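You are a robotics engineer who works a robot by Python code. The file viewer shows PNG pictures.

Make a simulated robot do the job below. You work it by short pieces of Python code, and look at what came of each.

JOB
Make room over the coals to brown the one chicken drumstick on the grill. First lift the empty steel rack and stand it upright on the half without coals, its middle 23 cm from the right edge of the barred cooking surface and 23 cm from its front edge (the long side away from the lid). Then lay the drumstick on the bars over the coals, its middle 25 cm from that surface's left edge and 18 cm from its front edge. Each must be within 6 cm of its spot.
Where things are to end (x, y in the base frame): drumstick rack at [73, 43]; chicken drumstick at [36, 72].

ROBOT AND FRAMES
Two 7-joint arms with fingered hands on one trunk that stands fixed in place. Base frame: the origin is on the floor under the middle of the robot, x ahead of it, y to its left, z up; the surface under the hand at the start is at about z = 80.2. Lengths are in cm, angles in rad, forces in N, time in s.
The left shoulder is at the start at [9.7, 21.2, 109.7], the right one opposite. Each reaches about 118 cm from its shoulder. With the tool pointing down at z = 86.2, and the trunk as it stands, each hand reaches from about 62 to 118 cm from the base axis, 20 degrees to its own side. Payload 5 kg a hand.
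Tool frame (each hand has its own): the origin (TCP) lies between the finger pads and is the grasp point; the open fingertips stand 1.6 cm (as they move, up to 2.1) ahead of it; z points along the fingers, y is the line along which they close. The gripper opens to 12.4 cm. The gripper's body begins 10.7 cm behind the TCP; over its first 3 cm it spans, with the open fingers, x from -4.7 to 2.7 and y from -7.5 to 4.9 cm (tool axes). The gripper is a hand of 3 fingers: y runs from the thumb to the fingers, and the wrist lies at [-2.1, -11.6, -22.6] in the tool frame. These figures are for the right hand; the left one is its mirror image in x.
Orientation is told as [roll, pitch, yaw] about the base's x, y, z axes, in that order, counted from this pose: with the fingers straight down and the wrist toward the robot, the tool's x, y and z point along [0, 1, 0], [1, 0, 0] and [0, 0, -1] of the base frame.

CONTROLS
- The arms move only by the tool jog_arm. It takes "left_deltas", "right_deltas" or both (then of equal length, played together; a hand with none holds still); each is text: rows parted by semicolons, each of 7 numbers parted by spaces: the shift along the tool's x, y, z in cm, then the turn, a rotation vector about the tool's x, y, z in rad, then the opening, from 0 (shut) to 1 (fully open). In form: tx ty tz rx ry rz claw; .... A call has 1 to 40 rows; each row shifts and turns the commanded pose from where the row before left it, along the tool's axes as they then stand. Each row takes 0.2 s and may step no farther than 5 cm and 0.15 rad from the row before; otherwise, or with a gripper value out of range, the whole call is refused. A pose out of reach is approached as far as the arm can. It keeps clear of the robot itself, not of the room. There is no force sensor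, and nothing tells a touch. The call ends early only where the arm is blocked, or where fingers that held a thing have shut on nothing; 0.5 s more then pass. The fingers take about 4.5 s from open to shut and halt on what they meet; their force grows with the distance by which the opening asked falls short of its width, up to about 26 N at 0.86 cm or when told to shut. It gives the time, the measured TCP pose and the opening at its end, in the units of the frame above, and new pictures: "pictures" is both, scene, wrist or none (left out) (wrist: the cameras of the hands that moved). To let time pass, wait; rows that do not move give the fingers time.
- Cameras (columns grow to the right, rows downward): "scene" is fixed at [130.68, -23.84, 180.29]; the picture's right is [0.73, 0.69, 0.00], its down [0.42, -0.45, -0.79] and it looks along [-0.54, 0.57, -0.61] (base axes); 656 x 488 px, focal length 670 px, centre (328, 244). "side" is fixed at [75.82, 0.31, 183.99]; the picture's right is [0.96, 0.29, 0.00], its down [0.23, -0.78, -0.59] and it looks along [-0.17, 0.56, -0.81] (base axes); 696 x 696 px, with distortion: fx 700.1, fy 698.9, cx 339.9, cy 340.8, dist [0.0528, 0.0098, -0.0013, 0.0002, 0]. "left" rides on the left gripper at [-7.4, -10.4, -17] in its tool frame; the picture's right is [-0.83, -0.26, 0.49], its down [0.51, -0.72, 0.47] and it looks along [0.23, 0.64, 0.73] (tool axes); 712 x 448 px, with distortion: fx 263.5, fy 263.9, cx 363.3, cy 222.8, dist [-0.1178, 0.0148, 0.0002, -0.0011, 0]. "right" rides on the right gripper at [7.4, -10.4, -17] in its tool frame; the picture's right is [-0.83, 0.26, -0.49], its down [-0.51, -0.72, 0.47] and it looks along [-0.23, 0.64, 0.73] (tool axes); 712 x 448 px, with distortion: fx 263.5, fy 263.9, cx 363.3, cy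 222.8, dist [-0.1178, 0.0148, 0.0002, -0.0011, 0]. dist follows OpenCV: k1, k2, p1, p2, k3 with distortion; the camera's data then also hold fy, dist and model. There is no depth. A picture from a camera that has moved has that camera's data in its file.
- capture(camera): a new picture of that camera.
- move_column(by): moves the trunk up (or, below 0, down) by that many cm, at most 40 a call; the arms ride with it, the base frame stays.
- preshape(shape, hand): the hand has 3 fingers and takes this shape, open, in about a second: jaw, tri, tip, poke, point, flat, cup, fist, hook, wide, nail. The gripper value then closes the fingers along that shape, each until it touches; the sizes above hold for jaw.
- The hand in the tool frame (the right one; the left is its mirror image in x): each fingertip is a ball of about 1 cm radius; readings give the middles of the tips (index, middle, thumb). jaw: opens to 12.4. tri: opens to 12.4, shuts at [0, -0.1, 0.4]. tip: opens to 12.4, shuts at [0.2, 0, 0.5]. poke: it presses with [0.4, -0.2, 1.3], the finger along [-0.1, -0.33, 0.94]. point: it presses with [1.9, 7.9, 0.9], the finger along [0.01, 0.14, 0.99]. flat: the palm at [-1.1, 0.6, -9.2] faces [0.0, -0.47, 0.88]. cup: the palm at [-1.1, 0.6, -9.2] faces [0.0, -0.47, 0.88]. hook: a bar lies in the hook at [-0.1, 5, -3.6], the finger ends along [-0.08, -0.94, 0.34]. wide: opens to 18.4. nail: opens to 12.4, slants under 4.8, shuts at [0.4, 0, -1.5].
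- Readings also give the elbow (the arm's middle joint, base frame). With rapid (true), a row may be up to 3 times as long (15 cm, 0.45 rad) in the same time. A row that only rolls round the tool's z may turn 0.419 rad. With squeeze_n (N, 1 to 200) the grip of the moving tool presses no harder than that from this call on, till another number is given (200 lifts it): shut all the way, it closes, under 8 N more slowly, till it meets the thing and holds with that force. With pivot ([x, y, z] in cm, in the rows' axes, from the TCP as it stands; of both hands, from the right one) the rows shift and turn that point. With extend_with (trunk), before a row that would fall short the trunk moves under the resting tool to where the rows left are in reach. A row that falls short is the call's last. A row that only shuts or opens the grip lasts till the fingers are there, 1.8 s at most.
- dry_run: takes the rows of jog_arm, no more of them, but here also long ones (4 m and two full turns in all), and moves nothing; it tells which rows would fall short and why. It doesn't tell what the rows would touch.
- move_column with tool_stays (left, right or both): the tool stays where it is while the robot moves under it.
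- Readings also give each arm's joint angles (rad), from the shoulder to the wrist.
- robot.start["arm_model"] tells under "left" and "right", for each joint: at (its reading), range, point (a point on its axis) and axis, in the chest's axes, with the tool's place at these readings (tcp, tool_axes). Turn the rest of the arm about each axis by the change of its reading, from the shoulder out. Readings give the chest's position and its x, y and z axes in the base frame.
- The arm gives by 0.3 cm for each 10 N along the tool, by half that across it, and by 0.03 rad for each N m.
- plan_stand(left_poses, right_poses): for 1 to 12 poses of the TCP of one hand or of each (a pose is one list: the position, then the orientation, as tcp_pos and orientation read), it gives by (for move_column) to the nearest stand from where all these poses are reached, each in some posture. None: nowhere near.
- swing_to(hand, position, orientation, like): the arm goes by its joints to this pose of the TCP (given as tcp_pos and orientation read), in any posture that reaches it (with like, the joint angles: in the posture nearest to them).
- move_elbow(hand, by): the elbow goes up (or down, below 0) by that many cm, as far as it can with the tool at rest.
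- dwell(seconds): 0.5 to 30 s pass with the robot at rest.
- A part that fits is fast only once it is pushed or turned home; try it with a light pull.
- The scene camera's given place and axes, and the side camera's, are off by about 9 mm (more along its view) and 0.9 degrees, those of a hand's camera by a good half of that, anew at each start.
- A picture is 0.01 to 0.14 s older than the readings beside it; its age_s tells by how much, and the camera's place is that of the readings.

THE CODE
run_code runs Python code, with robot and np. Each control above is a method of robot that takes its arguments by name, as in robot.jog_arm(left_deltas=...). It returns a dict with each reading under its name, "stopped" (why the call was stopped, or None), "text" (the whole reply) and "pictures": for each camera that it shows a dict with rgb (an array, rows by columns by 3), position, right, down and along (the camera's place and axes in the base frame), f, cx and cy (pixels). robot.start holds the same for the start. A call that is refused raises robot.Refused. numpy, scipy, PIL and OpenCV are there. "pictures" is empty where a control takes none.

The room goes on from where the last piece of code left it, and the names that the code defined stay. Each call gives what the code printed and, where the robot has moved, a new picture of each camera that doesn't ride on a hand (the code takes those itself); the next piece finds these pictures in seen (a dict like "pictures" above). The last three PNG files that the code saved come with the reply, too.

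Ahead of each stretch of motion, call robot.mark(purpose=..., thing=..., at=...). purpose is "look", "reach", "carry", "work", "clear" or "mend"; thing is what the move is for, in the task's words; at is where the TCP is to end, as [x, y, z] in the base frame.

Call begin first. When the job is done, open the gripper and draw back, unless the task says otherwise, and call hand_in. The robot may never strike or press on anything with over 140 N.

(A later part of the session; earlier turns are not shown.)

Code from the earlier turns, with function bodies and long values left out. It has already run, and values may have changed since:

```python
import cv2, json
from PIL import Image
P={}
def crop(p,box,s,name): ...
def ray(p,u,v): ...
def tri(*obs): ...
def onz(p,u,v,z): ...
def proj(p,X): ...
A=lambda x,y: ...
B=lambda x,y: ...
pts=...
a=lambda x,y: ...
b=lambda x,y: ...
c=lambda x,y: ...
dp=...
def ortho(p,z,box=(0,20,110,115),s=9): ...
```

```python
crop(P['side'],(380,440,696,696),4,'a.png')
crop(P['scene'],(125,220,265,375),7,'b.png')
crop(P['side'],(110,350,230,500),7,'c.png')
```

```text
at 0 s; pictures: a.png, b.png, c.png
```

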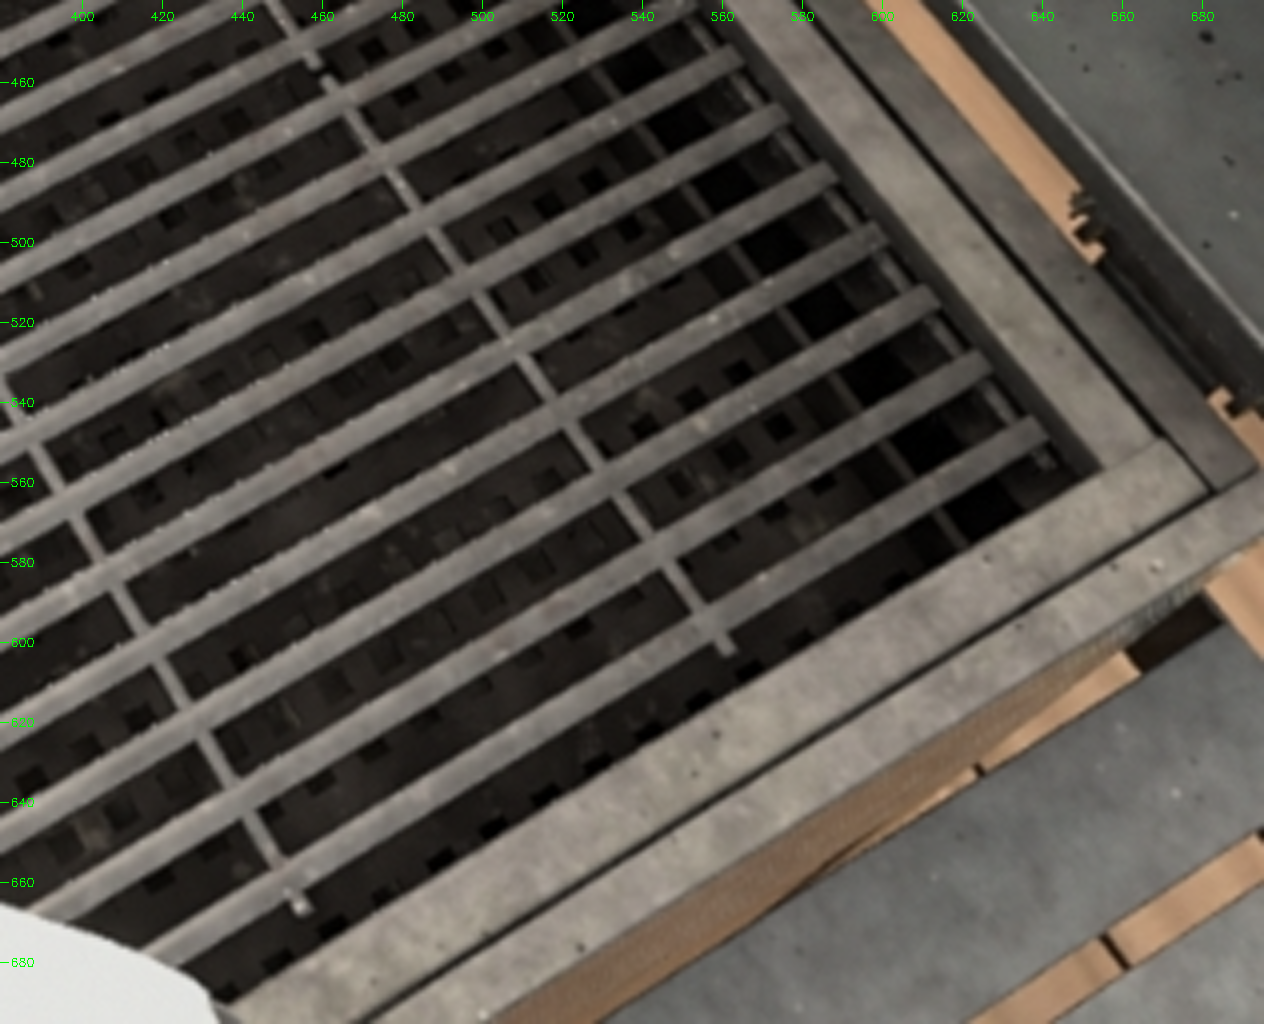

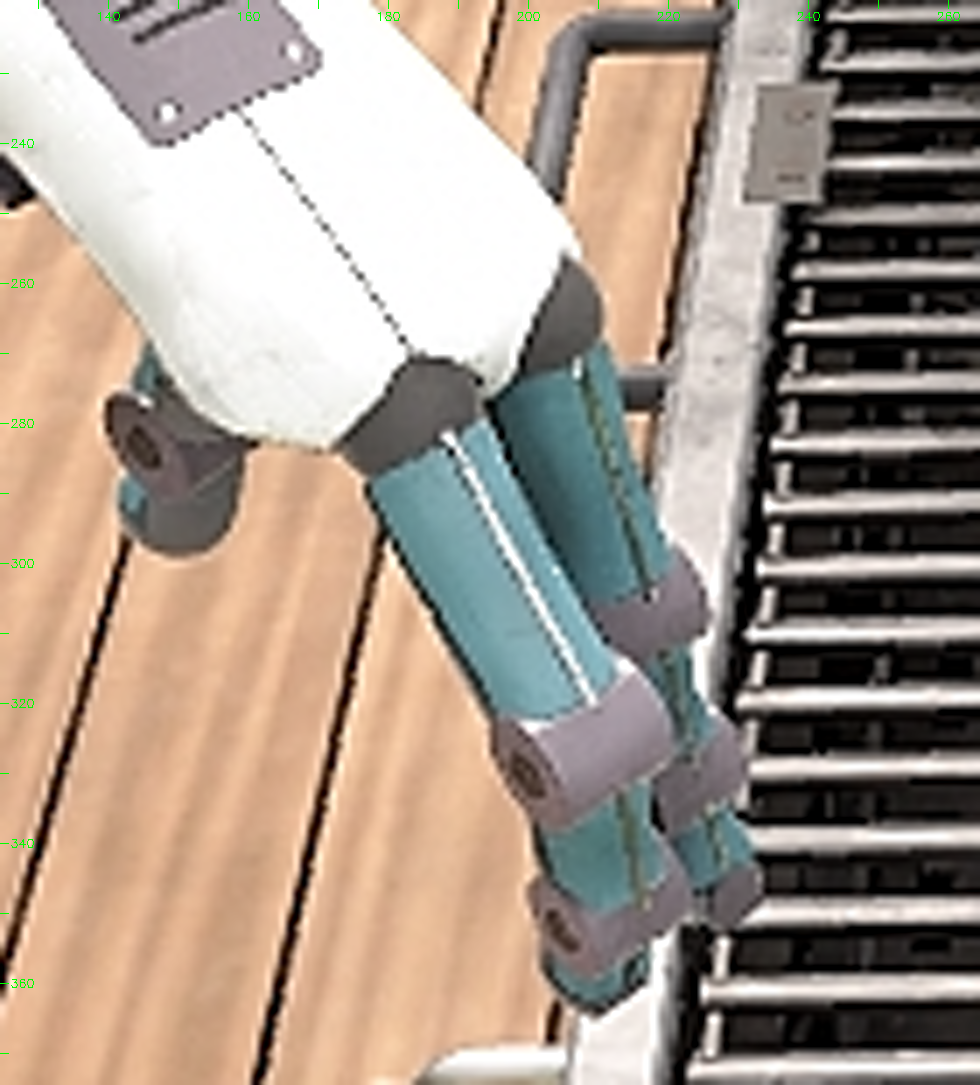

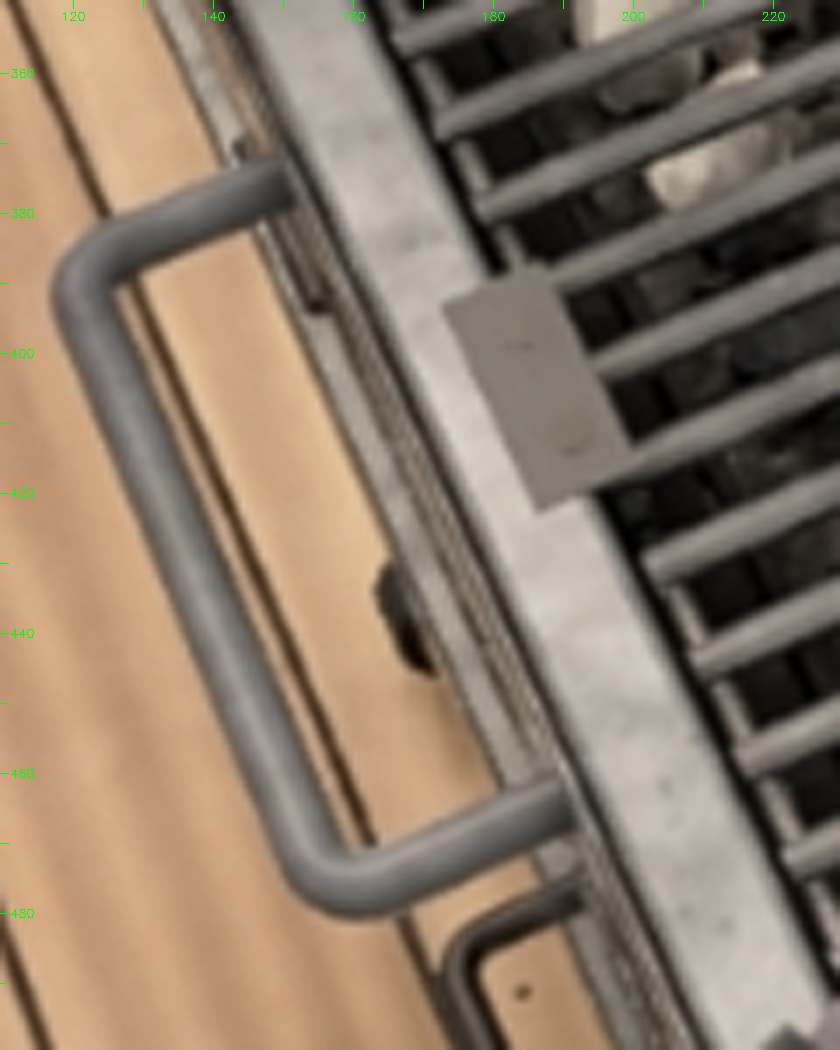

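```python
from scipy.spatial.transform import Rotation as Rot
R0=np.array([[0,1,0],[1,0,0],[0,0,-1.]]).T
def Rof(o): return Rot.from_euler('xyz',o).as_matrix()@R0
def oof(R): return Rot.from_matrix(R@R0.T).as_euler('xyz')
def tips(r,h): return np.array(r[h+'_tcp_pos'])+np.array(r[h+'_fingertips'])@Rof(r[h+'_orientation']).T
S=robot.start
def cropm(p,box,s,name,pts=[],rad=1.0):
    crop(p,box,s,name);im=np.array(Image.open(name))
    for X in pts:
        u,v=proj(p,X)[0];d=(np.array(X)-p['position'])@p['along']
        cv2.circle(im,(int((u-box[0]+.5)*s),int((v-box[1]+.5)*s)),max(2,int(rad*p['f']/d*s)),(255,0,0),1)
    Image.fromarray(im).save(name)
cropm(P['scene'],(260,50,370,140),8,'a.png',tips(S,'left'))
cropm(P['side'],(180,160,340,250),7,'b.png',tips(S,'left'))
cropm(P['left'],(290,160,660,448),3,'c.png',tips(S,'left'))
print(proj(P['scene'],tips(S,'right')),proj(P['right'],tips(S,'right')))
```

```text
[[226.0967053  349.15694036]
 [210.3520343  361.6765327 ]
 [150.40961956 297.57436794]] [[378.47660012 211.99710608]
 [399.8410453  224.4841676 ]
 [342.32916476 373.54678899]]
at 0 s; pictures: a.png, b.png, c.png
```

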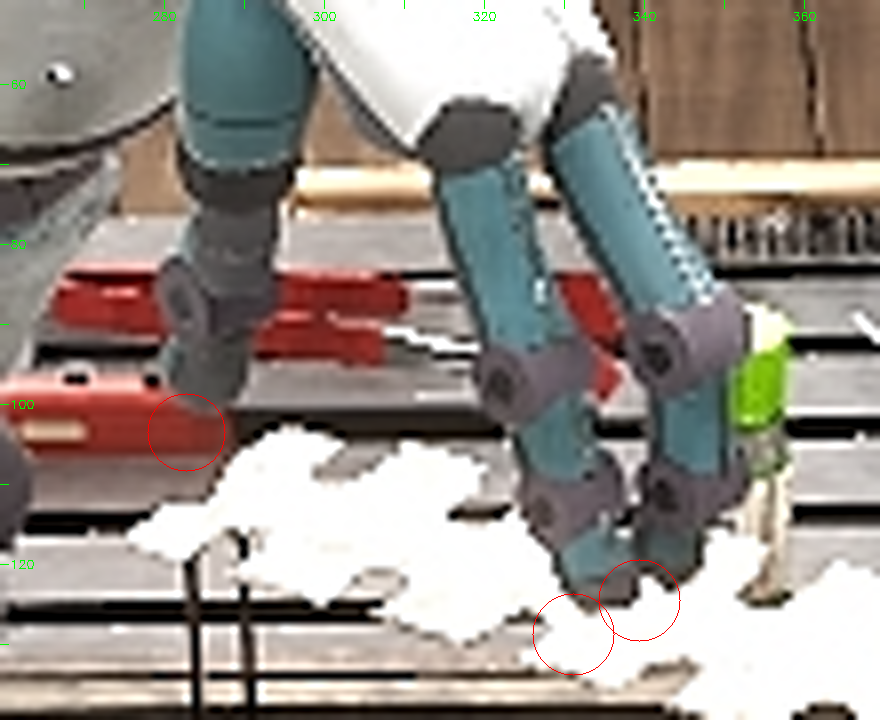

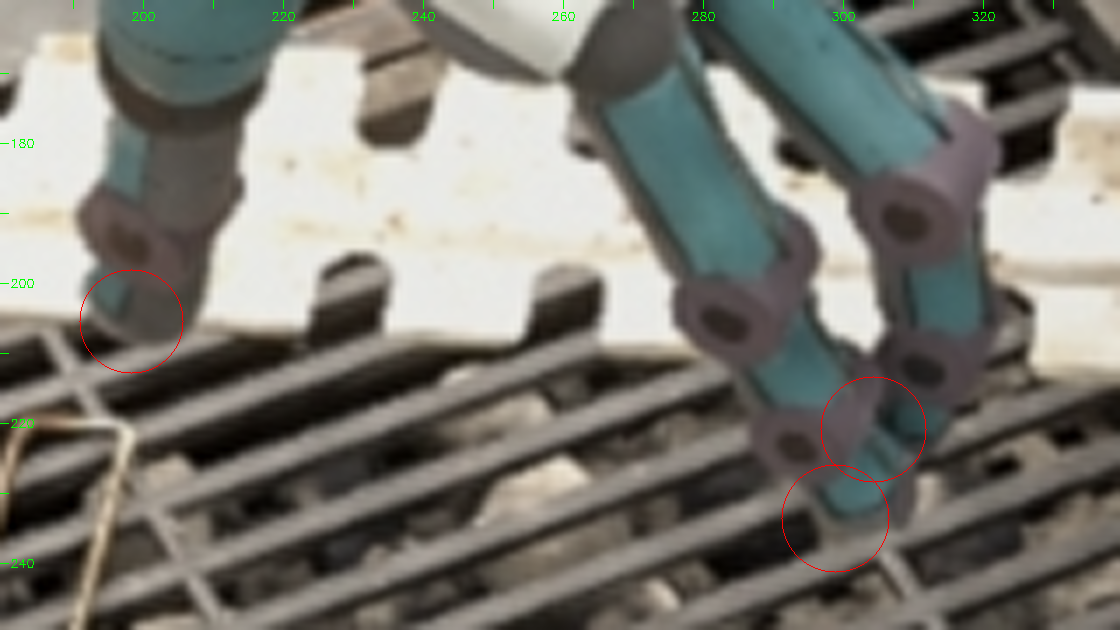

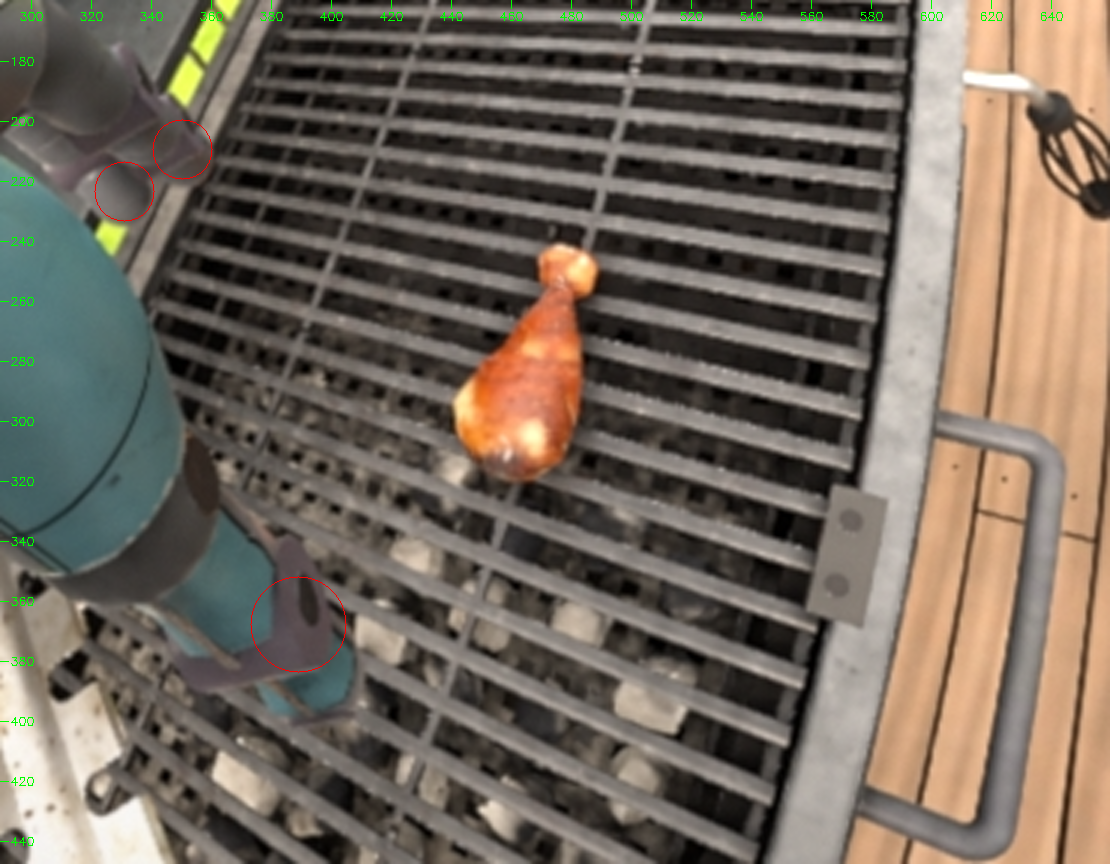

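```python
from scipy.optimize import least_squares
for k in P: P[k]['name']=k
def mk(p,x0,y0,s): return lambda x,y:(p,x0+x/s-.5,y0+y/s-.5)
s1=mk(P['scene'],180,320,4);l1=mk(P['left'],380,50,5);r1=mk(P['right'],100,90,4)
d1=mk(P['side'],380,440,4);s2=mk(P['scene'],125,220,7);d2=mk(P['side'],110,350,7)
s3=mk(P['scene'],260,50,8);d3=mk(P['side'],180,160,7);l3=mk(P['left'],290,160,3)
free=dict(pts);free.update(dp);del free['fat']
free.update({
'x1':(s1(527,458),l1(697,278),r1(492,655),d1(278,876)),
'x2':(s1(936,449),l1(366,301),r1(424,358),d1(703,618)),
'x1_5':(s1(527,252),l1(660,441),r1(228,708),d1(98,571)),
'x2_5':(s1(908,246),l1(311,450),r1(178,376),d1(510,342)),
'inner':(s1(1305,471),l1(143,289),r1(418,138),d1(1103,467)),
'seam':(s1(1383,517),r1(453,105),d1(1213,490)),
'seamF':(s1(114,540),l1(1092,168),r1(696,958)),
'ball':(s1(72,607),l1(1126,114),r1(770,964)),
'dot':(s1(231,547),l1(978,168),r1(677,855)),
'h1':(s2(797,115),d2(519,337),l3(836,584)),
'h2':(s2(790,172),d2(571,435),l3(851,519)),
'pc1':(s2(759,85),d2(441,307),l3(864,627)),
'pc2':(s2(744,201),d2(537,513),l3(888,499)),
})
TL,TR=tips(S,'left'),tips(S,'right')
known=[(TL[0],s3(598,567)),(TL[1],s3(665,542)),(TL[2],s3(205,371)),(TL[0],d3(861,487)),(TL[1],d3(902,402)),(TL[2],d3(146,288)),
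(TL[0],l3(183,157)),(TL[1],l3(118,196)),(TL[2],l3(308,672)),
(TR[2],s2(180,495)),(TR[1],s2(597,957)),(TR[2],r1(940,1090)),(TR[0],r1(1100,465))]
def corr(p,x):
    q=dict(p);M=np.stack([p['right'],p['down'],p['along']],1)
    M2=M@Rot.from_rotvec(x[3:]).as_matrix()
    q['position']=np.array(p['position'])+M@x[:3];q['right'],q['down'],q['along']=M2.T
    return q
cams=['scene','side','left','right']
def solve(free,known,flat=[]):
    names=list(free);X0=np.concatenate([np.zeros(24)]+[tri(*free[n])[0] for n in names])
    def res(x):
        cx={c:x[6*i:6*i+6] for i,c in enumerate(cams)};r=[]
        for c in cams:
            k=1 if c in('scene','side') else .55
            r+=list(cx[c][:3]/(np.array([.55,.55,.8])*k))+list(cx[c][3:]/(.009*k))
        Xs={n:x[24+3*i:27+3*i] for i,n in enumerate(names)}
        for n in names:
            for p,u,v in free[n]: r+=list((proj(corr(p,cx[p['name']]),Xs[n])[0]-[u,v])/(1.5 if n.startswith(('plate','spot','knob')) else .7))
        for X,(p,u,v) in known:
            d=(X-p['position'])@p['along']
            r+=list((proj(corr(p,cx[p['name']]),X)[0]-[u,v])/(.25*p['f']/d))
        for g in flat:
            z=np.array([Xs[n][2] for n in g]);r+=list((z-z.mean())/.15)
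        return np.array(r)
    s=least_squares(res,X0,loss='soft_l1')
    return {c:s.x[6*i:6*i+6] for i,c in enumerate(cams)},{n:s.x[24+3*i:27+3*i] for i,n in enumerate(names)},s
flat=[[k for k in free if k.startswith('foot')],['x1','x2','x1_5','x2_5'],['inner','seam','seamF','dot']]
CX,XS,s=solve(free,known,flat)
print(s.cost,len(s.fun))
for c in CX: print(c,CX[c].round(3))
for n in XS: print(n,XS[n].round(2))
```

```text
21.651518878389766 215
scene [ 0.419 -0.098  0.774 -0.01  -0.006 -0.008]
side [ 0.145  0.349  0.414 -0.002 -0.005 -0.001]
left [ 0.002 -0.136  1.21   0.003 -0.002  0.004]
right [ 0.436  0.549 -0.72  -0.004  0.001 -0.004]
footL near out [22.24 70.12 89.01]
footL near in [25.04 70.87 89.01]
footL far in [22.07 84.18 89.05]
footL far out [19.19 83.6  88.98]
footR near in [53.92 77.09 89.03]
footR near out [56.71 77.79 89.02]
footR far in [50.85 90.44 89.03]
plate L near [ 21.41  72.33 104.04]
plate L far [ 19.4   80.73 104.06]
plate R near [ 56.58  79.9  104.2 ]
plate R far [ 54.59  88.69 103.98]
knob [56.18 49.96 90.27]
spot1 [47.75 56.19 93.06]
spot2 [52.16 53.96 92.44]
x1 [83.08 22.65 88.43]
x2 [94.77 34.37 88.52]
x1_5 [75.58 30.09 88.48]
x2_5 [87.3  41.9  88.46]
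inner [106.45  42.97  89.65]
seam [109.84  43.2   89.76]
seamF [74.96  8.26 89.69]
ball [76.16  5.22 89.88]
dot [78.5  11.1  89.74]
h1 [36.   47.18 89.83]
h2 [38.17 45.06 90.02]
pc1 [34.   47.25 89.97]
pc2 [38.21 43.13 89.94]
at 0 s; pictures: none, as the robot has not moved
```

```python
Q={k:corr(P[k],CX[k]) for k in P}
A=mk(Q['scene'],255,85,6);B=mk(Q['side'],135,150,5);C=mk(Q['left'],230,300,5)
rc=np.mean([XS[k] for k in XS if k.startswith('plate')],0)
v=XS['footR near in']-XS['footL near in']+XS['footR far in']-XS['footL far in']+XS['footR near out']-XS['footL near out'];ra=np.arctan2(v[1],v[0]);print(rc,np.degrees(ra), np.mean([XS[k] for k in ['footR near in','footL near in','footR far in','footL far in']],0))
Rr=Rot.from_euler('z',ra).as_matrix()
def inr(X): return (Rr.T@(X-[rc[0],rc[1],0])).round(2)
for n,o in {'lip out R':(B(1076,116),C(145,285)),'lip out L':(B(989,113),C(165,367)),'lip in R':(B(1075,137),C(167,279)),'lip in L':(B(987,134),C(186,362)),
 'lip2 out R':(B(926,108),C(178,432)),'near notch1 end':(B(1090,262),C(331,272)),'near notch3 end':(B(790,248),C(443,622)),'near t1 L':(B(963,318),C(445,365)),'near t2 L':(B(810,308),C(508,555))}.items():
    X,e=tri(*o);print(n,inr(X),e)
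def orthor(p,z,s=28):
    xs=np.arange(-21,21,1/s);ys=np.arange(7,-7,-1/s);X,Y=np.meshgrid(xs,ys)
    W=np.stack([X.ravel(),Y.ravel(),np.full(X.size,z)],1)@Rr.T+[rc[0],rc[1],0]
    uv=proj(p,W).astype(np.float32)
    im=cv2.remap(p['rgb'],uv[:,0].reshape(X.shape),uv[:,1].reshape(X.shape),cv2.INTER_CUBIC)
    for x in range(-20,21,5):
        for y in (-4,0,4): cv2.drawMarker(im,(int((x+21)*s),int((7-y)*s)),(255,0,0),0,8 if x else 16)
    return im
Image.fromarray(np.vstack([orthor(Q[k],104.1) for k in ['scene','side','left']])).save('a.png')
for w in [(656,135),(547,441)]:
    o,d=ray(Q['scene'],*w);u=np.array([.7071,-.7071,0]);X=o+d*((49-o@u)/(d@u));print('lid',X,(X[0]+X[1])*.7071)
for y0,y1 in [(-77.6,-50),(102.4,130)]:
    print(y0,robot.plan_stand(left_poses=[[38,80.4,103,0,0,np.radians(y0)],[38,80.4,113,0,0,np.radians(y0)],[73,43,103,0,0,np.radians(y1)],[73,43,113,0,0,np.radians(y1)],[50,56,90.5,0,0,.785],[35,73,90.5,0,0,.785]])['text'])
```

```text
[ 37.99408716  80.4122603  104.072242  ] 12.336509883414593 [37.96975724 80.64343731 89.02973296]
lip out R [ 13.98   4.81 104.54] [0.01, 0.01]
lip out L [ 11.07   4.66 104.61] [0.0, 0.0]
lip in R [ 13.98   4.34 104.03] [0.0, 0.0]
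lip in L [ 11.04   4.23 104.1 ] [0.02, 0.02]
lip2 out R [  8.96   4.62 104.71] [0.0, 0.0]
near notch1 end [14.31  3.26 98.43] [0.82, 0.82]
near notch3 end [ 3.21  5.4  96.03] [1.12, 1.12]
near t1 L [ 9.83  1.28 97.08] [1.12, 1.12]
near t2 L [ 4.08  2.56 95.73] [1.32, 1.32]
lid [112.82524556  43.52811644 146.25850709] 110.55746226925574
lid [112.50880193  43.21167282  94.45195876] 110.10994769556326
-77.6 by: 10.0
102.4 by: 0.0
at 0 s; pictures: scene, side, a.png
```

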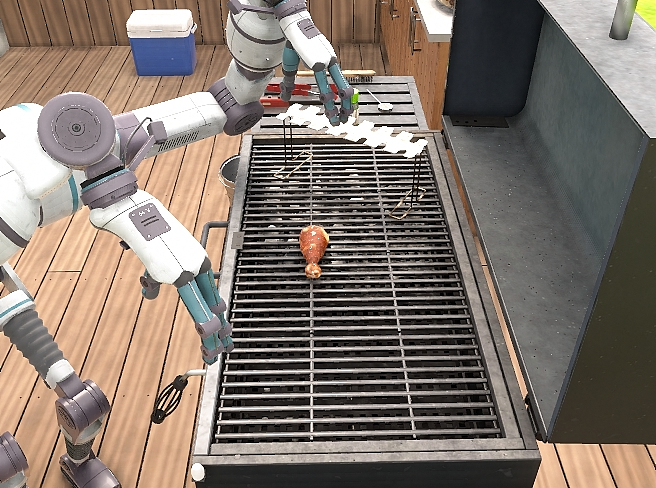

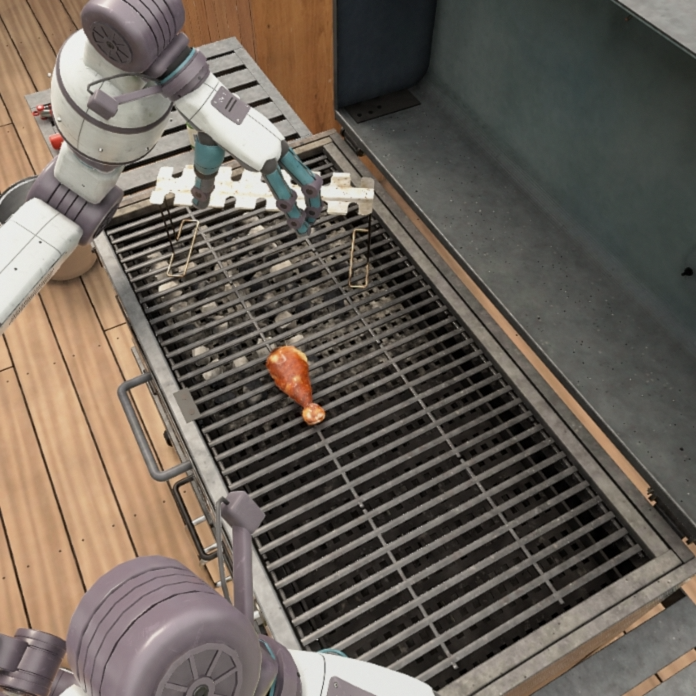

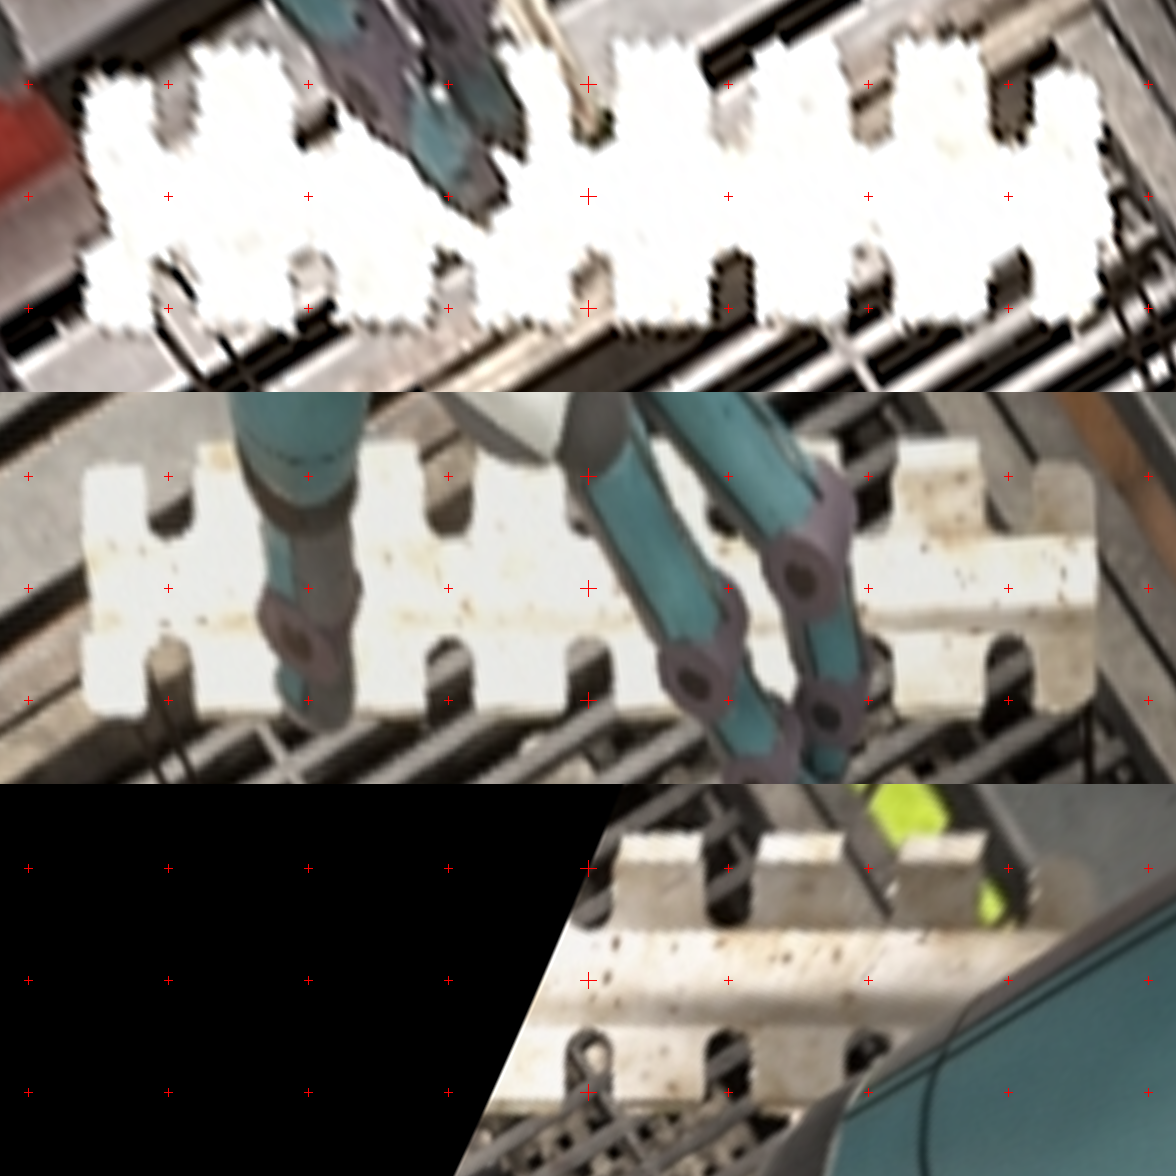

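```python
s3=mk(Q['scene'],260,50,8);d3=mk(Q['side'],180,160,7)
for n,o in {'thumbIP':(s3(178,297),d3(130,243)),'iDIP':(s3(543,517),d3(794,443)),'iPIP':(s3(499,383),d3(725,323)),'mDIP':(s3(663,501),d3(922,370)),'mPIP':(s3(657,355),d3(905,221))}.items():
    X,e=tri(*o);print(n,(Rof(S['left_orientation']).T@(X-S['left_tcp_pos'])).round(2),e)
from scipy.interpolate import PchipInterpolator
def Ry(deg): return Rof([0,0,np.radians(deg)])
def rows_of(poses,p0,Ra):
    out=[];p=np.array(p0,float);R=Ra
    for q,Rq,g in poses:
        t=R.T@(np.array(q)-p);w=Rot.from_matrix(R.T@Rq).as_rotvec()
        out.append(' '.join(f'{x:.4f}' for x in [*t,*w,g]));p=np.array(q,float);R=Rq
    return '; '.join(out)
def path(way):
    # way: (row index, x,y,z,yaw deg,grip)
    w=np.array(way,float);f=PchipInterpolator(w[:,0],w[:,1:])
    return [(v[:3],Ry(v[3]),float(np.clip(v[4],0,1))) for v in f(np.arange(1,int(w[-1,0])+1))]
p0=S['left_tcp_pos'];Ra=Rof(S['left_orientation'])
for y0,y1,off in [(-77.7,-52,2.125),(102.3,128,-2.125)]:
    g=rc+Rr@[off,0.1,0];e=np.array([73,43])+off*np.array([np.cos(.66),np.sin(.66)])
    ps=[([*g[:2],110],Ry(y0),1),([*g[:2],103.6],Ry(y0),1),([*g[:2],113],Ry(y0),1),([55,62,113],Ry((y0+y1)/2),1),([*e,113],Ry(y1),1),([*e,103.6],Ry(y1),1),([*e,111],Ry(y1),1),([50,56,104],Ry(45),1),([50,56,90.5],Ry(45),1),([35,73,90.5],Ry(45),1)]
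    print(y0,robot.dry_run(left_deltas=rows_of(ps,p0,Ra))['text'])
```

```text
thumbIP [-1.73 -6.29 -2.63] [0.03, 0.03]
iDIP [-1.77  6.31 -1.26] [0.08, 0.08]
iPIP [-2.49  5.53 -4.65] [0.04, 0.04]
mDIP [ 0.55  7.97 -1.4 ] [0.06, 0.06]
mPIP [ 0.3   7.91 -5.18] [0.03, 0.03]
-77.7 left hand would fall short: row 1, 2, 3, 4 (row 1: joint 1, 6 at its end (1 is at the shoulder); short by 2.7 cm and 0.175 rad; another posture of the arm reaches the last pose; with extend_with the robot looks for a place from which the rows are in reach)
left fingertips at the last pose, as now bent (base frame): [[40.6, 77.5, 90.1], [38.8, 79.2, 90.0], [29.8, 68.0, 90.3]]
102.3 left hand would fall short: row 3, 4, 5, 6, 7, 8 (row 3: joint 1, 6 at its end (1 is at the shoulder); short by 3.8 cm and 0.017 rad; another posture of the arm reaches the last pose; with extend_with the robot looks for a place from which the rows are in reach)
left fingertips at the last pose, as now bent (base frame): [[40.6, 77.5, 90.1], [38.8, 79.2, 90.0], [29.8, 68.0, 90.3]]
at 0 s; pictures: scene, side
```

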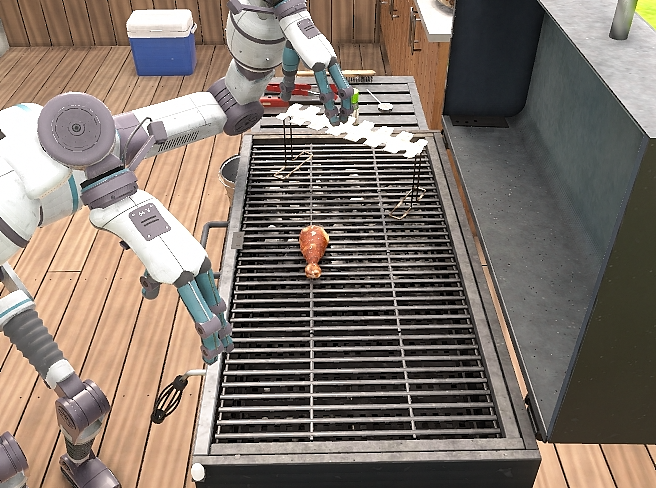

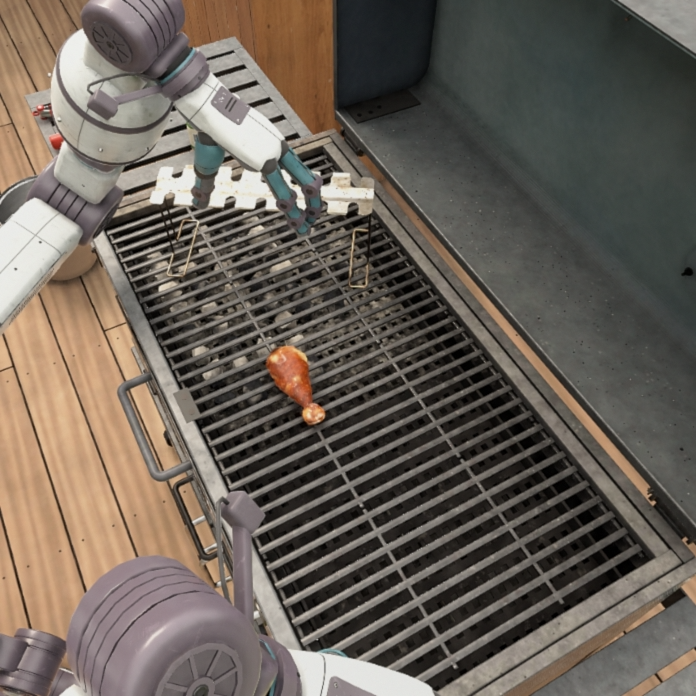

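```python
AM=S['arm_model']
def fk(h,q):
    m=AM[h];R=np.eye(3);t=np.zeros(3);J=[]
    for i in range(7):
        a=np.array(m['axis'][i]);p=np.array(m['point'][i]);J.append((R@p+t,R@a))
        Ri=cv2.Rodrigues(a*(q[i]-m['at'][i]))[0];t=t+R@(p-Ri@p);R=R@Ri
    return R@m['tcp']+t,R@np.array(m['tool_axes']).T,J
CP=np.array(S['chest position']);CA=np.array(S['chest axes']).T
p,R,J=fk('left',S['left_joint angles']);print(CA@p+CP,(CA@R).round(2))
def ik(h,q,pw,Rw,cp,ca):
    rg=np.array(AM[h]['range']);pt=ca.T@(np.array(pw)-cp);Rt=ca.T@Rw;q0=np.clip(q,rg[:,0]+.031,rg[:,1]-.031)
    def f(x):
        p,R,_=fk(h,x);mg=np.minimum(x-rg[:,0],rg[:,1]-x)
        return np.r_[p-pt,30*Rot.from_matrix(Rt.T@R).as_rotvec(),.1*(x-q0),.5*np.maximum(0,.4-mg)]
    s=least_squares(f,q0,bounds=(rg[:,0]+.03,rg[:,1]-.03));return s.x,np.linalg.norm(s.fun[:6]),np.minimum(s.x-rg[:,0],rg[:,1]-s.x)
for dz in (8,14,20):
  for y0,y1,off in [(-77.7,-52,2.125),(102.3,128,-2.125)]:
    g=rc+Rr@[off,0.1,0];e=np.array([73,43])+off*np.array([np.cos(.66),np.sin(.66)])
    ps=[(p0,Ra,1),([40,72,114],Ry(y0/2),1),([*g[:2],110],Ry(y0),1),([*g[:2],103.6],Ry(y0),1),([*g[:2],113],Ry(y0),1),([55,62,113],Ry((y0+y1)/2),1),([*e,113],Ry(y1),1),([*e,103.6],Ry(y1),1),([*e,111],Ry(y1),1),([50,56,104],Ry(45),1),([50,56,90.5],Ry(45),1),([35,73,90.5],Ry(45),1)]
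    q=np.array(S['left_joint angles']);print(dz,y0)
    for pw,Rw,_ in ps:
        q,er,mg=ik('left',q,pw,Rw,CP+[0,0,dz],CA);print('  ',q.round(2),round(er,2),mg.min().round(2),mg.argmin()+1,(CA@fk('left',q)[2][3][0]+CP+[0,0,dz]).round(0))
```

```text
[ 45.32651275  60.85690337 119.36129784] [[ 0.  1. -0.]
 [ 1. -0. -0.]
 [-0. -0. -1.]]
8 -77.7
   [-0.1   1.29  1.53  2.05  1.59 -1.73  0.2 ] 0.0 0.28 6 [  3.  68. 110.]
   [-0.55  1.22  1.75  1.69  2.   -1.71 -0.77] 0.0 0.3 6 [ -3.  67. 113.]
   [-1.12  1.39  2.03  1.25  2.18 -1.98 -1.63] 0.06 0.03 1 [  4.  69. 120.]
   [-0.83  1.37  1.68  1.28  2.14 -1.91 -1.67] 0.0 0.1 6 [  4.  69. 117.]
   [-1.12  1.38  2.09  1.27  2.18 -1.98 -1.59] 1.4 0.03 1 [  4.  69. 120.]
   [-0.78  1.53  1.79  1.59  2.16 -1.65 -1.01] 0.0 0.36 6 [ 11.  69. 119.]
   [-0.76  1.91  1.7   1.56  1.97 -1.33 -0.56] 0.0 0.4 1 [ 28.  65. 122.]
   [-0.76  1.86  1.52  1.61  1.99 -1.15 -0.63] 0.0 0.39 1 [ 27.  66. 121.]
   [-0.68  1.89  1.56  1.57  2.01 -1.27 -0.58] 0.0 0.48 1 [ 28.  65. 123.]
   [-0.68  1.33  1.58  2.34  1.09 -1.62  1.24] 0.0 0.17 4 [  2.  68. 116.]
   [-0.76  1.29  1.29  2.36  0.83 -1.39  1.37] 0.0 0.15 4 [  0.  68. 115.]
   [-0.76  0.85  1.39  2.21  1.   -1.14  0.8 ] 0.0 0.31 4 [-18.  59. 111.]
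8 102.3
   [-0.1   1.29  1.53  2.05  1.59 -1.73  0.2 ] 0.0 0.28 6 [  3.  68. 110.]
   [-0.71  1.13  1.88  2.11  1.22 -1.68  0.85] 0.0 0.32 6 [ -7.  66. 115.]
   [-0.92  1.17  1.89  1.99  1.02 -1.98  1.58] 0.01 0.03 6 [ -6.  67. 118.]
   [-0.86  1.14  1.71  2.03  0.97 -1.89  1.64] 0.0 0.12 6 [ -7.  66. 117.]
   [-1.06  1.17  2.04  1.97  1.08 -1.98  1.57] 0.01 0.03 6 [ -6.  67. 121.]
   [-1.12  1.49  2.05  2.04  1.2  -1.98  2.17] 10.52 0.03 6 [  9.  69. 119.]
   [-0.12  2.44  0.68  1.57  1.94 -1.93  2.73] 0.0 0.07 6 [ 38.  50. 144.]
   [-0.2   2.45  0.6   1.63  1.93 -1.78  2.8 ] 0.0 0.11 2 [ 40.  50. 142.]
   [-0.09  2.49  0.57  1.59  1.99 -1.84  2.72] 0.0 0.07 2 [ 38.  48. 145.]
   [-0.36  1.32  1.32  2.34  1.06 -1.7   1.2 ] 0.0 0.17 4 [  3.  68. 112.]
   [-0.49  1.26  1.07  2.36  0.81 -1.45  1.31] 0.0 0.15 4 [  0.  68. 111.]
   [-0.58  0.83  1.33  2.21  0.97 -1.25  0.72] 0.0 0.31 4 [-18.  59. 106.]
14 -77.7
   [-0.03  1.19  1.39  2.11  1.52 -1.68  0.17] 0.0 0.33 6 [  1.  67. 112.]
   [-0.37  1.16  1.54  1.73  1.93 -1.68 -0.8 ] 0.0 0.33 6 [ -4.  66. 115.]
   [-0.79  1.37  1.66  1.28  2.13 -1.93 -1.66] 0.0 0.08 6 [  4.  69. 123.]
   [-0.79  1.35  1.52  1.3   2.15 -1.81 -1.74] 0.0 0.19 6 [  3.  69. 122.]
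   [-0.81  1.39  1.74  1.26  2.13 -1.98 -1.63] 0.0 0.03 6 [  4.  69. 124.]
   [-0.76  1.49  1.65  1.63  2.15 -1.54 -1.08] 0.0 0.39 1 [  9.  69. 124.]
   [-0.75  1.88  1.58  1.6   1.99 -1.21 -0.6 ] 0.0 0.4 1 [ 27.  66. 127.]
   [-0.76  1.86  1.39  1.63  2.01 -1.04 -0.68] 0.0 0.39 1 [ 26.  66. 126.]
   [-0.67  1.87  1.43  1.61  2.02 -1.15 -0.63] 0.0 0.48 1 [ 27.  66. 128.]
   [-0.62  1.29  1.38  2.36  0.98 -1.54  1.27] 0.0 0.15 4 [  1.  68. 120.]
   [-0.75  1.31  1.12  2.33  0.71 -1.3   1.45] 0.0 0.18 4 [  1.  68. 120.]
   [-0.76  0.86  1.25  2.18  0.89 -1.03  0.86] 0.0 0.33 4 [-18.  60. 117.]
14 102.3
   [-0.03  1.19  1.39  2.11  1.52 -1.68  0.17] 0.0 0.33 6 [  1.  67. 112.]
   [-0.5   1.08  1.63  2.16  1.11 -1.67  0.84] 0.0 0.34 6 [ -8.  65. 115.]
   [-0.84  1.14  1.71  2.03  0.97 -1.9   1.63] 0.0 0.11 6 [ -7.  66. 122.]
   [-0.83  1.12  1.55  2.05  0.92 -1.8   1.7 ] 0.0 0.21 6 [ -8.  66. 121.]
   [-0.87  1.16  1.79  2.01  0.99 -1.94  1.6 ] 0.0 0.06 6 [ -6.  66. 123.]
   [-1.12  1.52  1.95  2.04  1.18 -1.98  2.23] 7.97 0.03 6 [ 11.  69. 125.]
   [-0.2   2.41  0.7   1.62  1.9  -1.88  2.79] 0.0 0.13 6 [ 39.  51. 147.]
   [-0.3   2.42  0.64  1.65  1.87 -1.74  2.85] 0.0 0.14 2 [ 41.  51. 144.]
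   [-0.18  2.46  0.59  1.63  1.94 -1.79  2.78] 0.0 0.1 2 [ 39.  50. 148.]
   [-0.33  1.27  1.15  2.36  0.95 -1.61  1.22] 0.0 0.15 4 [  1.  68. 116.]
   [-0.44  1.25  0.88  2.33  0.69 -1.37  1.36] 0.0 0.18 4 [ -0.  67. 116.]
   [-0.61  0.82  1.2   2.18  0.88 -1.12  0.78] 0.0 0.33 4 [-18.  58. 112.]
20 -77.7
   [ 0.04  1.09  1.25  2.16  1.44 -1.65  0.13] 0.0 0.35 4 [  0.  65. 113.]
   [-0.23  1.09  1.37  1.76  1.85 -1.66 -0.84] 0.0 0.35 6 [ -4.  65. 117.]
   [-0.76  1.35  1.51  1.3   2.14 -1.83 -1.73] 0.0 0.18 6 [  3.  69. 128.]
   [-0.78  1.34  1.38  1.3   2.16 -1.71 -1.82] 0.0 0.29 6 [  3.  69. 128.]
   [-0.8   1.36  1.6   1.29  2.14 -1.87 -1.7 ] 0.0 0.14 6 [  3.  69. 129.]
   [-0.76  1.47  1.52  1.66  2.15 -1.44 -1.14] 0.0 0.4 1 [  8.  69. 129.]
   [-0.75  1.86  1.45  1.62  2.   -1.1  -0.65] 0.0 0.4 1 [ 26.  66. 132.]
   [-0.76  1.86  1.27  1.63  2.04 -0.92 -0.73] 0.0 0.39 1 [ 27.  66. 132.]
   [-0.67  1.86  1.31  1.63  2.04 -1.04 -0.68] 0.0 0.48 1 [ 26.  66. 133.]
   [-0.59  1.27  1.19  2.36  0.85 -1.45  1.32] 0.0 0.15 4 [  0.  68. 125.]
   [-0.7   1.34  0.92  2.29  0.58 -1.22  1.54] 0.0 0.23 4 [  2.  68. 125.]
   [-0.76  0.88  1.11  2.14  0.77 -0.92  0.95] 0.0 0.37 4 [-17.  60. 123.]
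20 102.3
   [ 0.04  1.09  1.25  2.16  1.44 -1.65  0.13] 0.0 0.35 4 [  0.  65. 113.]
   [-0.31  1.01  1.4   2.19  0.99 -1.65  0.81] 0.0 0.32 4 [ -8.  64. 116.]
   [-0.8   1.12  1.55  2.05  0.92 -1.82  1.69] 0.0 0.19 6 [ -8.  66. 127.]
   [-0.79  1.11  1.4   2.04  0.86 -1.71  1.76] 0.0 0.29 6 [ -8.  66. 126.]
   [-0.84  1.13  1.64  2.04  0.95 -1.85  1.66] 0.0 0.15 6 [ -7.  66. 128.]
   [ 0.39  2.03  0.04  1.97  1.51 -1.72  2.46] 0.0 0.29 6 [ 18.  64. 150.]
   [-0.23  2.46  0.59  1.64  1.92 -1.74  2.81] 0.0 0.11 2 [ 40.  50. 153.]
   [-0.41  2.4   0.68  1.65  1.8  -1.7   2.89] 0.0 0.11 7 [ 43.  52. 146.]
   [-0.28  2.43  0.63  1.65  1.88 -1.75  2.84] 0.0 0.14 2 [ 41.  51. 151.]
   [-0.48  1.26  1.11  2.36  0.84 -1.48  1.3 ] 0.0 0.15 4 [  0.  68. 123.]
   [-0.58  1.31  0.83  2.29  0.58 -1.24  1.5 ] 0.0 0.23 4 [  2.  68. 124.]
   [-0.76  0.88  1.1   2.14  0.77 -0.93  0.94] 0.0 0.37 4 [-17.  60. 123.]
at 0 s; pictures: none, as the robot has not moved
```

```python
y0,y1,off=-77.7,-52,2.125
g=rc+Rr@[off,0.1,0];e=np.array([73,43])+off*np.array([np.cos(.66),np.sin(.66)])
print(robot.plan_stand(left_poses=[[*g[:2],103,0,0,np.radians(y0)],[*g[:2],116,0,0,np.radians(y0)],[*e,103,0,0,np.radians(y1)],[*e,114,0,0,np.radians(y1)],[50,56,90.5,0,0,.785],[35,73,90.5,0,0,.785]])['text'])
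robot.mark(purpose='reach',thing='drumstick rack',at=[float(g[0]),float(g[1]),103.7])
r=robot.move_column(by=17,tool_stays='left');print(r['text'])
def cur(r,h='left'): return np.array(r[h+'_tcp_pos']),Rof(r[h+'_orientation'])
ps=[([*g[:2],110],Ry(y0),1),([*g[:2],103.6],Ry(y0),1),([*g[:2],113],Ry(y0),1),([55,62,113],Ry((y0+y1)/2),1),([*e,113],Ry(y1),1),([*e,103.6],Ry(y1),1),([*e,111],Ry(y1),1),([50,56,104],Ry(45),1),([50,56,90.5],Ry(45),1),([35,73,90.5],Ry(45),1)]
print(robot.dry_run(left_deltas=rows_of(ps,*cur(r)))['text'])
```

```text
by: 10.0
t: 3.2
left_tcp_pos: [45.33, 60.82, 119.38]
left_orientation: [0.0, 0.002, -0.002]
left_grip_width: 12.38
left_shape: jaw
left_fingertips: [[-0.87, 7.11, 0.38], [1.57, 7.01, 0.45], [-0.01, -7.18, 0.23]]
left_joint angles: [0.278, 1.11, 0.981, 2.096, 1.353, -1.827, 0.134]
left_elbow: [5.45, 65.32, 107.56]
right_tcp_pos: [75.46, 7.94, 137.07]
right_orientation: [0.0, 0.001, 0.0]
right_grip_width: 12.37
right_shape: jaw
right_fingertips: [[0.97, 7.08, 0.38], [-1.62, 7.25, 0.42], [-0.05, -7.27, 0.18]]
right_joint angles: [2.382, 0.325, -1.36, 1.525, -1.833, 1.679, -1.983]
right_elbow: [49.85, -33.34, 143.61]
trunk travel left (down, up): [-45.6, 10.8]
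chest position: [4.86, -0.08, 127.22]
chest axes: [[0.906, 0.0, -0.4233], [0.0, 1.0, 0.0], [0.4233, 0.0, 0.906]]
every row is in reach
left fingertips at the last pose, as now bent (base frame): [[40.6, 77.5, 90.1], [38.8, 79.2, 90.0], [29.9, 68.0, 90.3]]
at 3 s; pictures: scene, side
```

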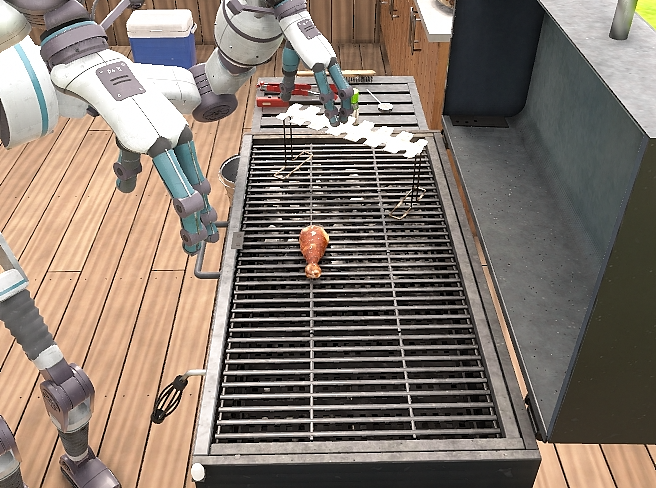

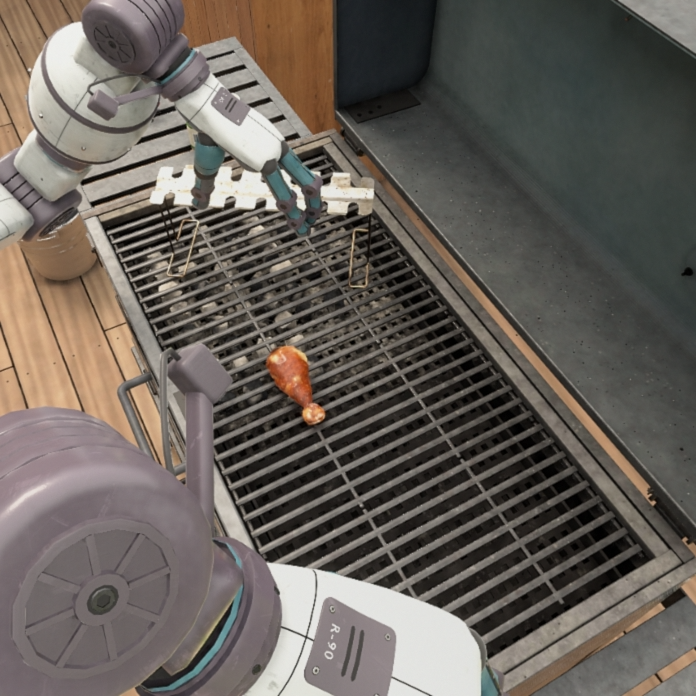

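```python
def go(way,pictures='none',**kw):
    global r
    p,R=cur(r);yaw=np.degrees(r['left_orientation'][2])
    rows=rows_of(path([(0,*p,yaw,go.g)]+way),p,R)
    d=robot.dry_run(left_deltas=rows)['text']
    if 'every row' not in d: print(d);return
    if pictures!='none': kw['pictures']=pictures
    r=robot.jog_arm(left_deltas=rows,**kw);go.g=way[-1][-1]
    print(r['stopped'],{k:v for k,v in r.items() if k.startswith('left') or k=='t'})
    return r
go.g=1
def cam(k):
    p=robot.capture(camera=k)['pictures'][k];p['name']=k;return corr(p,CX[k])
robot.mark(purpose='reach',thing='drumstick rack',at=[float(g[0]),float(g[1]),103.7])
go([(2,44.7,63,118.8,-9,1),(10,g[0]+.3,g[1]-1.2,111.5,-71,1),(12,g[0],g[1],107.5,y0,1)])
def rk(x,y,z): return Rr@[x,y,0]+[rc[0],rc[1],z]
mod=[rk(x,y,104.6) for x in(.95,4.05) for y in(-4.6,4.75)]
L=cam('left');cropm(L,(150,120,560,448),3,'a.png',mod,.1)
cropm(cam('scene'),(270,50,440,190),6,'b.png',tips(r,'left'))
cropm(cam('side'),(160,90,390,270),5,'c.png',tips(r,'left'))
print([inr(t) for t in tips(r,'left')])
```

```text
Traceback (most recent call last):
  File "code13", line 16, in <module>
    go([(2,44.7,63,118.8,-9,1),(10,g[0]+.3,g[1]-1.2,111.5,-71,1),(12,g[0],g[1],107.5,y0,1)])
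    ~~^^^^^^^^^^^^^^^^^^^^^^^^^^^^^^^^^^^^^^^^^^^^^^^^^^^^^^^^^^^^^^^^^^^^^^^^^^^^^^^^^^^^^^
  File "code13", line 9, in go
    r=robot.jog_arm(left_deltas=rows,**kw);go.g=way[-1][-1]
Refused: row 5 steps farther than a row can; nothing moved
at 3 s; pictures: scene, side
```

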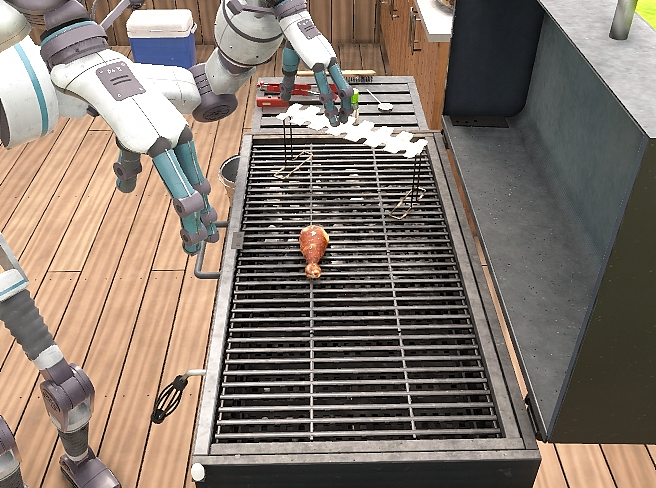

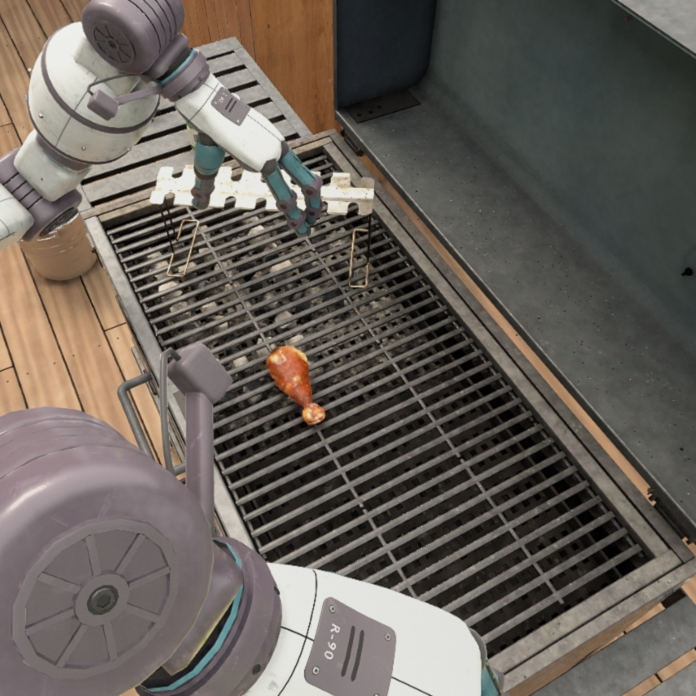

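```python
go([(2,44.7,63,118.8,-9,1),(12,g[0]+.3,g[1]-1.2,111,-72,1),(14,g[0],g[1],107.5,y0,1)])
def rk(x,y,z): return Rr@[x,y,0]+[rc[0],rc[1],z]
mod=[rk(x,y,104.6) for x in(-4.05,-.95,.95,4.05,5.95,9.05) for y in(-4.6,4.75)]
L=cam('left');cropm(L,(150,120,560,448),3,'a.png',mod,.1)
cropm(cam('scene'),(270,50,440,190),6,'b.png',tips(r,'left'))
cropm(cam('side'),(160,90,390,270),5,'c.png',tips(r,'left'))
print([inr(t) for t in tips(r,'left')])
```

```text
None {'t': 6.4, 'left_tcp_pos': [40.03, 80.92, 107.4], 'left_orientation': [0.001, 0.0, -1.357], 'left_grip_width': 12.38, 'left_shape': 'jaw', 'left_fingertips': [[-0.87, 7.11, 0.38], [1.57, 7.01, 0.45], [-0.01, -7.18, 0.23]], 'left_joint angles': [-0.112, 1.349, 0.934, 1.246, 1.939, -1.981, -1.641], 'left_elbow': [4.34, 68.08, 118.54], "left joints allow a turn about the tool's z of": [0.175, -3.316]}
[array([  1.22,  -7.05, 107.02]), array([  3.66,  -6.95, 106.95]), array([  2.1 ,   7.24, 107.17])]
at 6 s; pictures: scene, side, a.png, b.png, c.png
```

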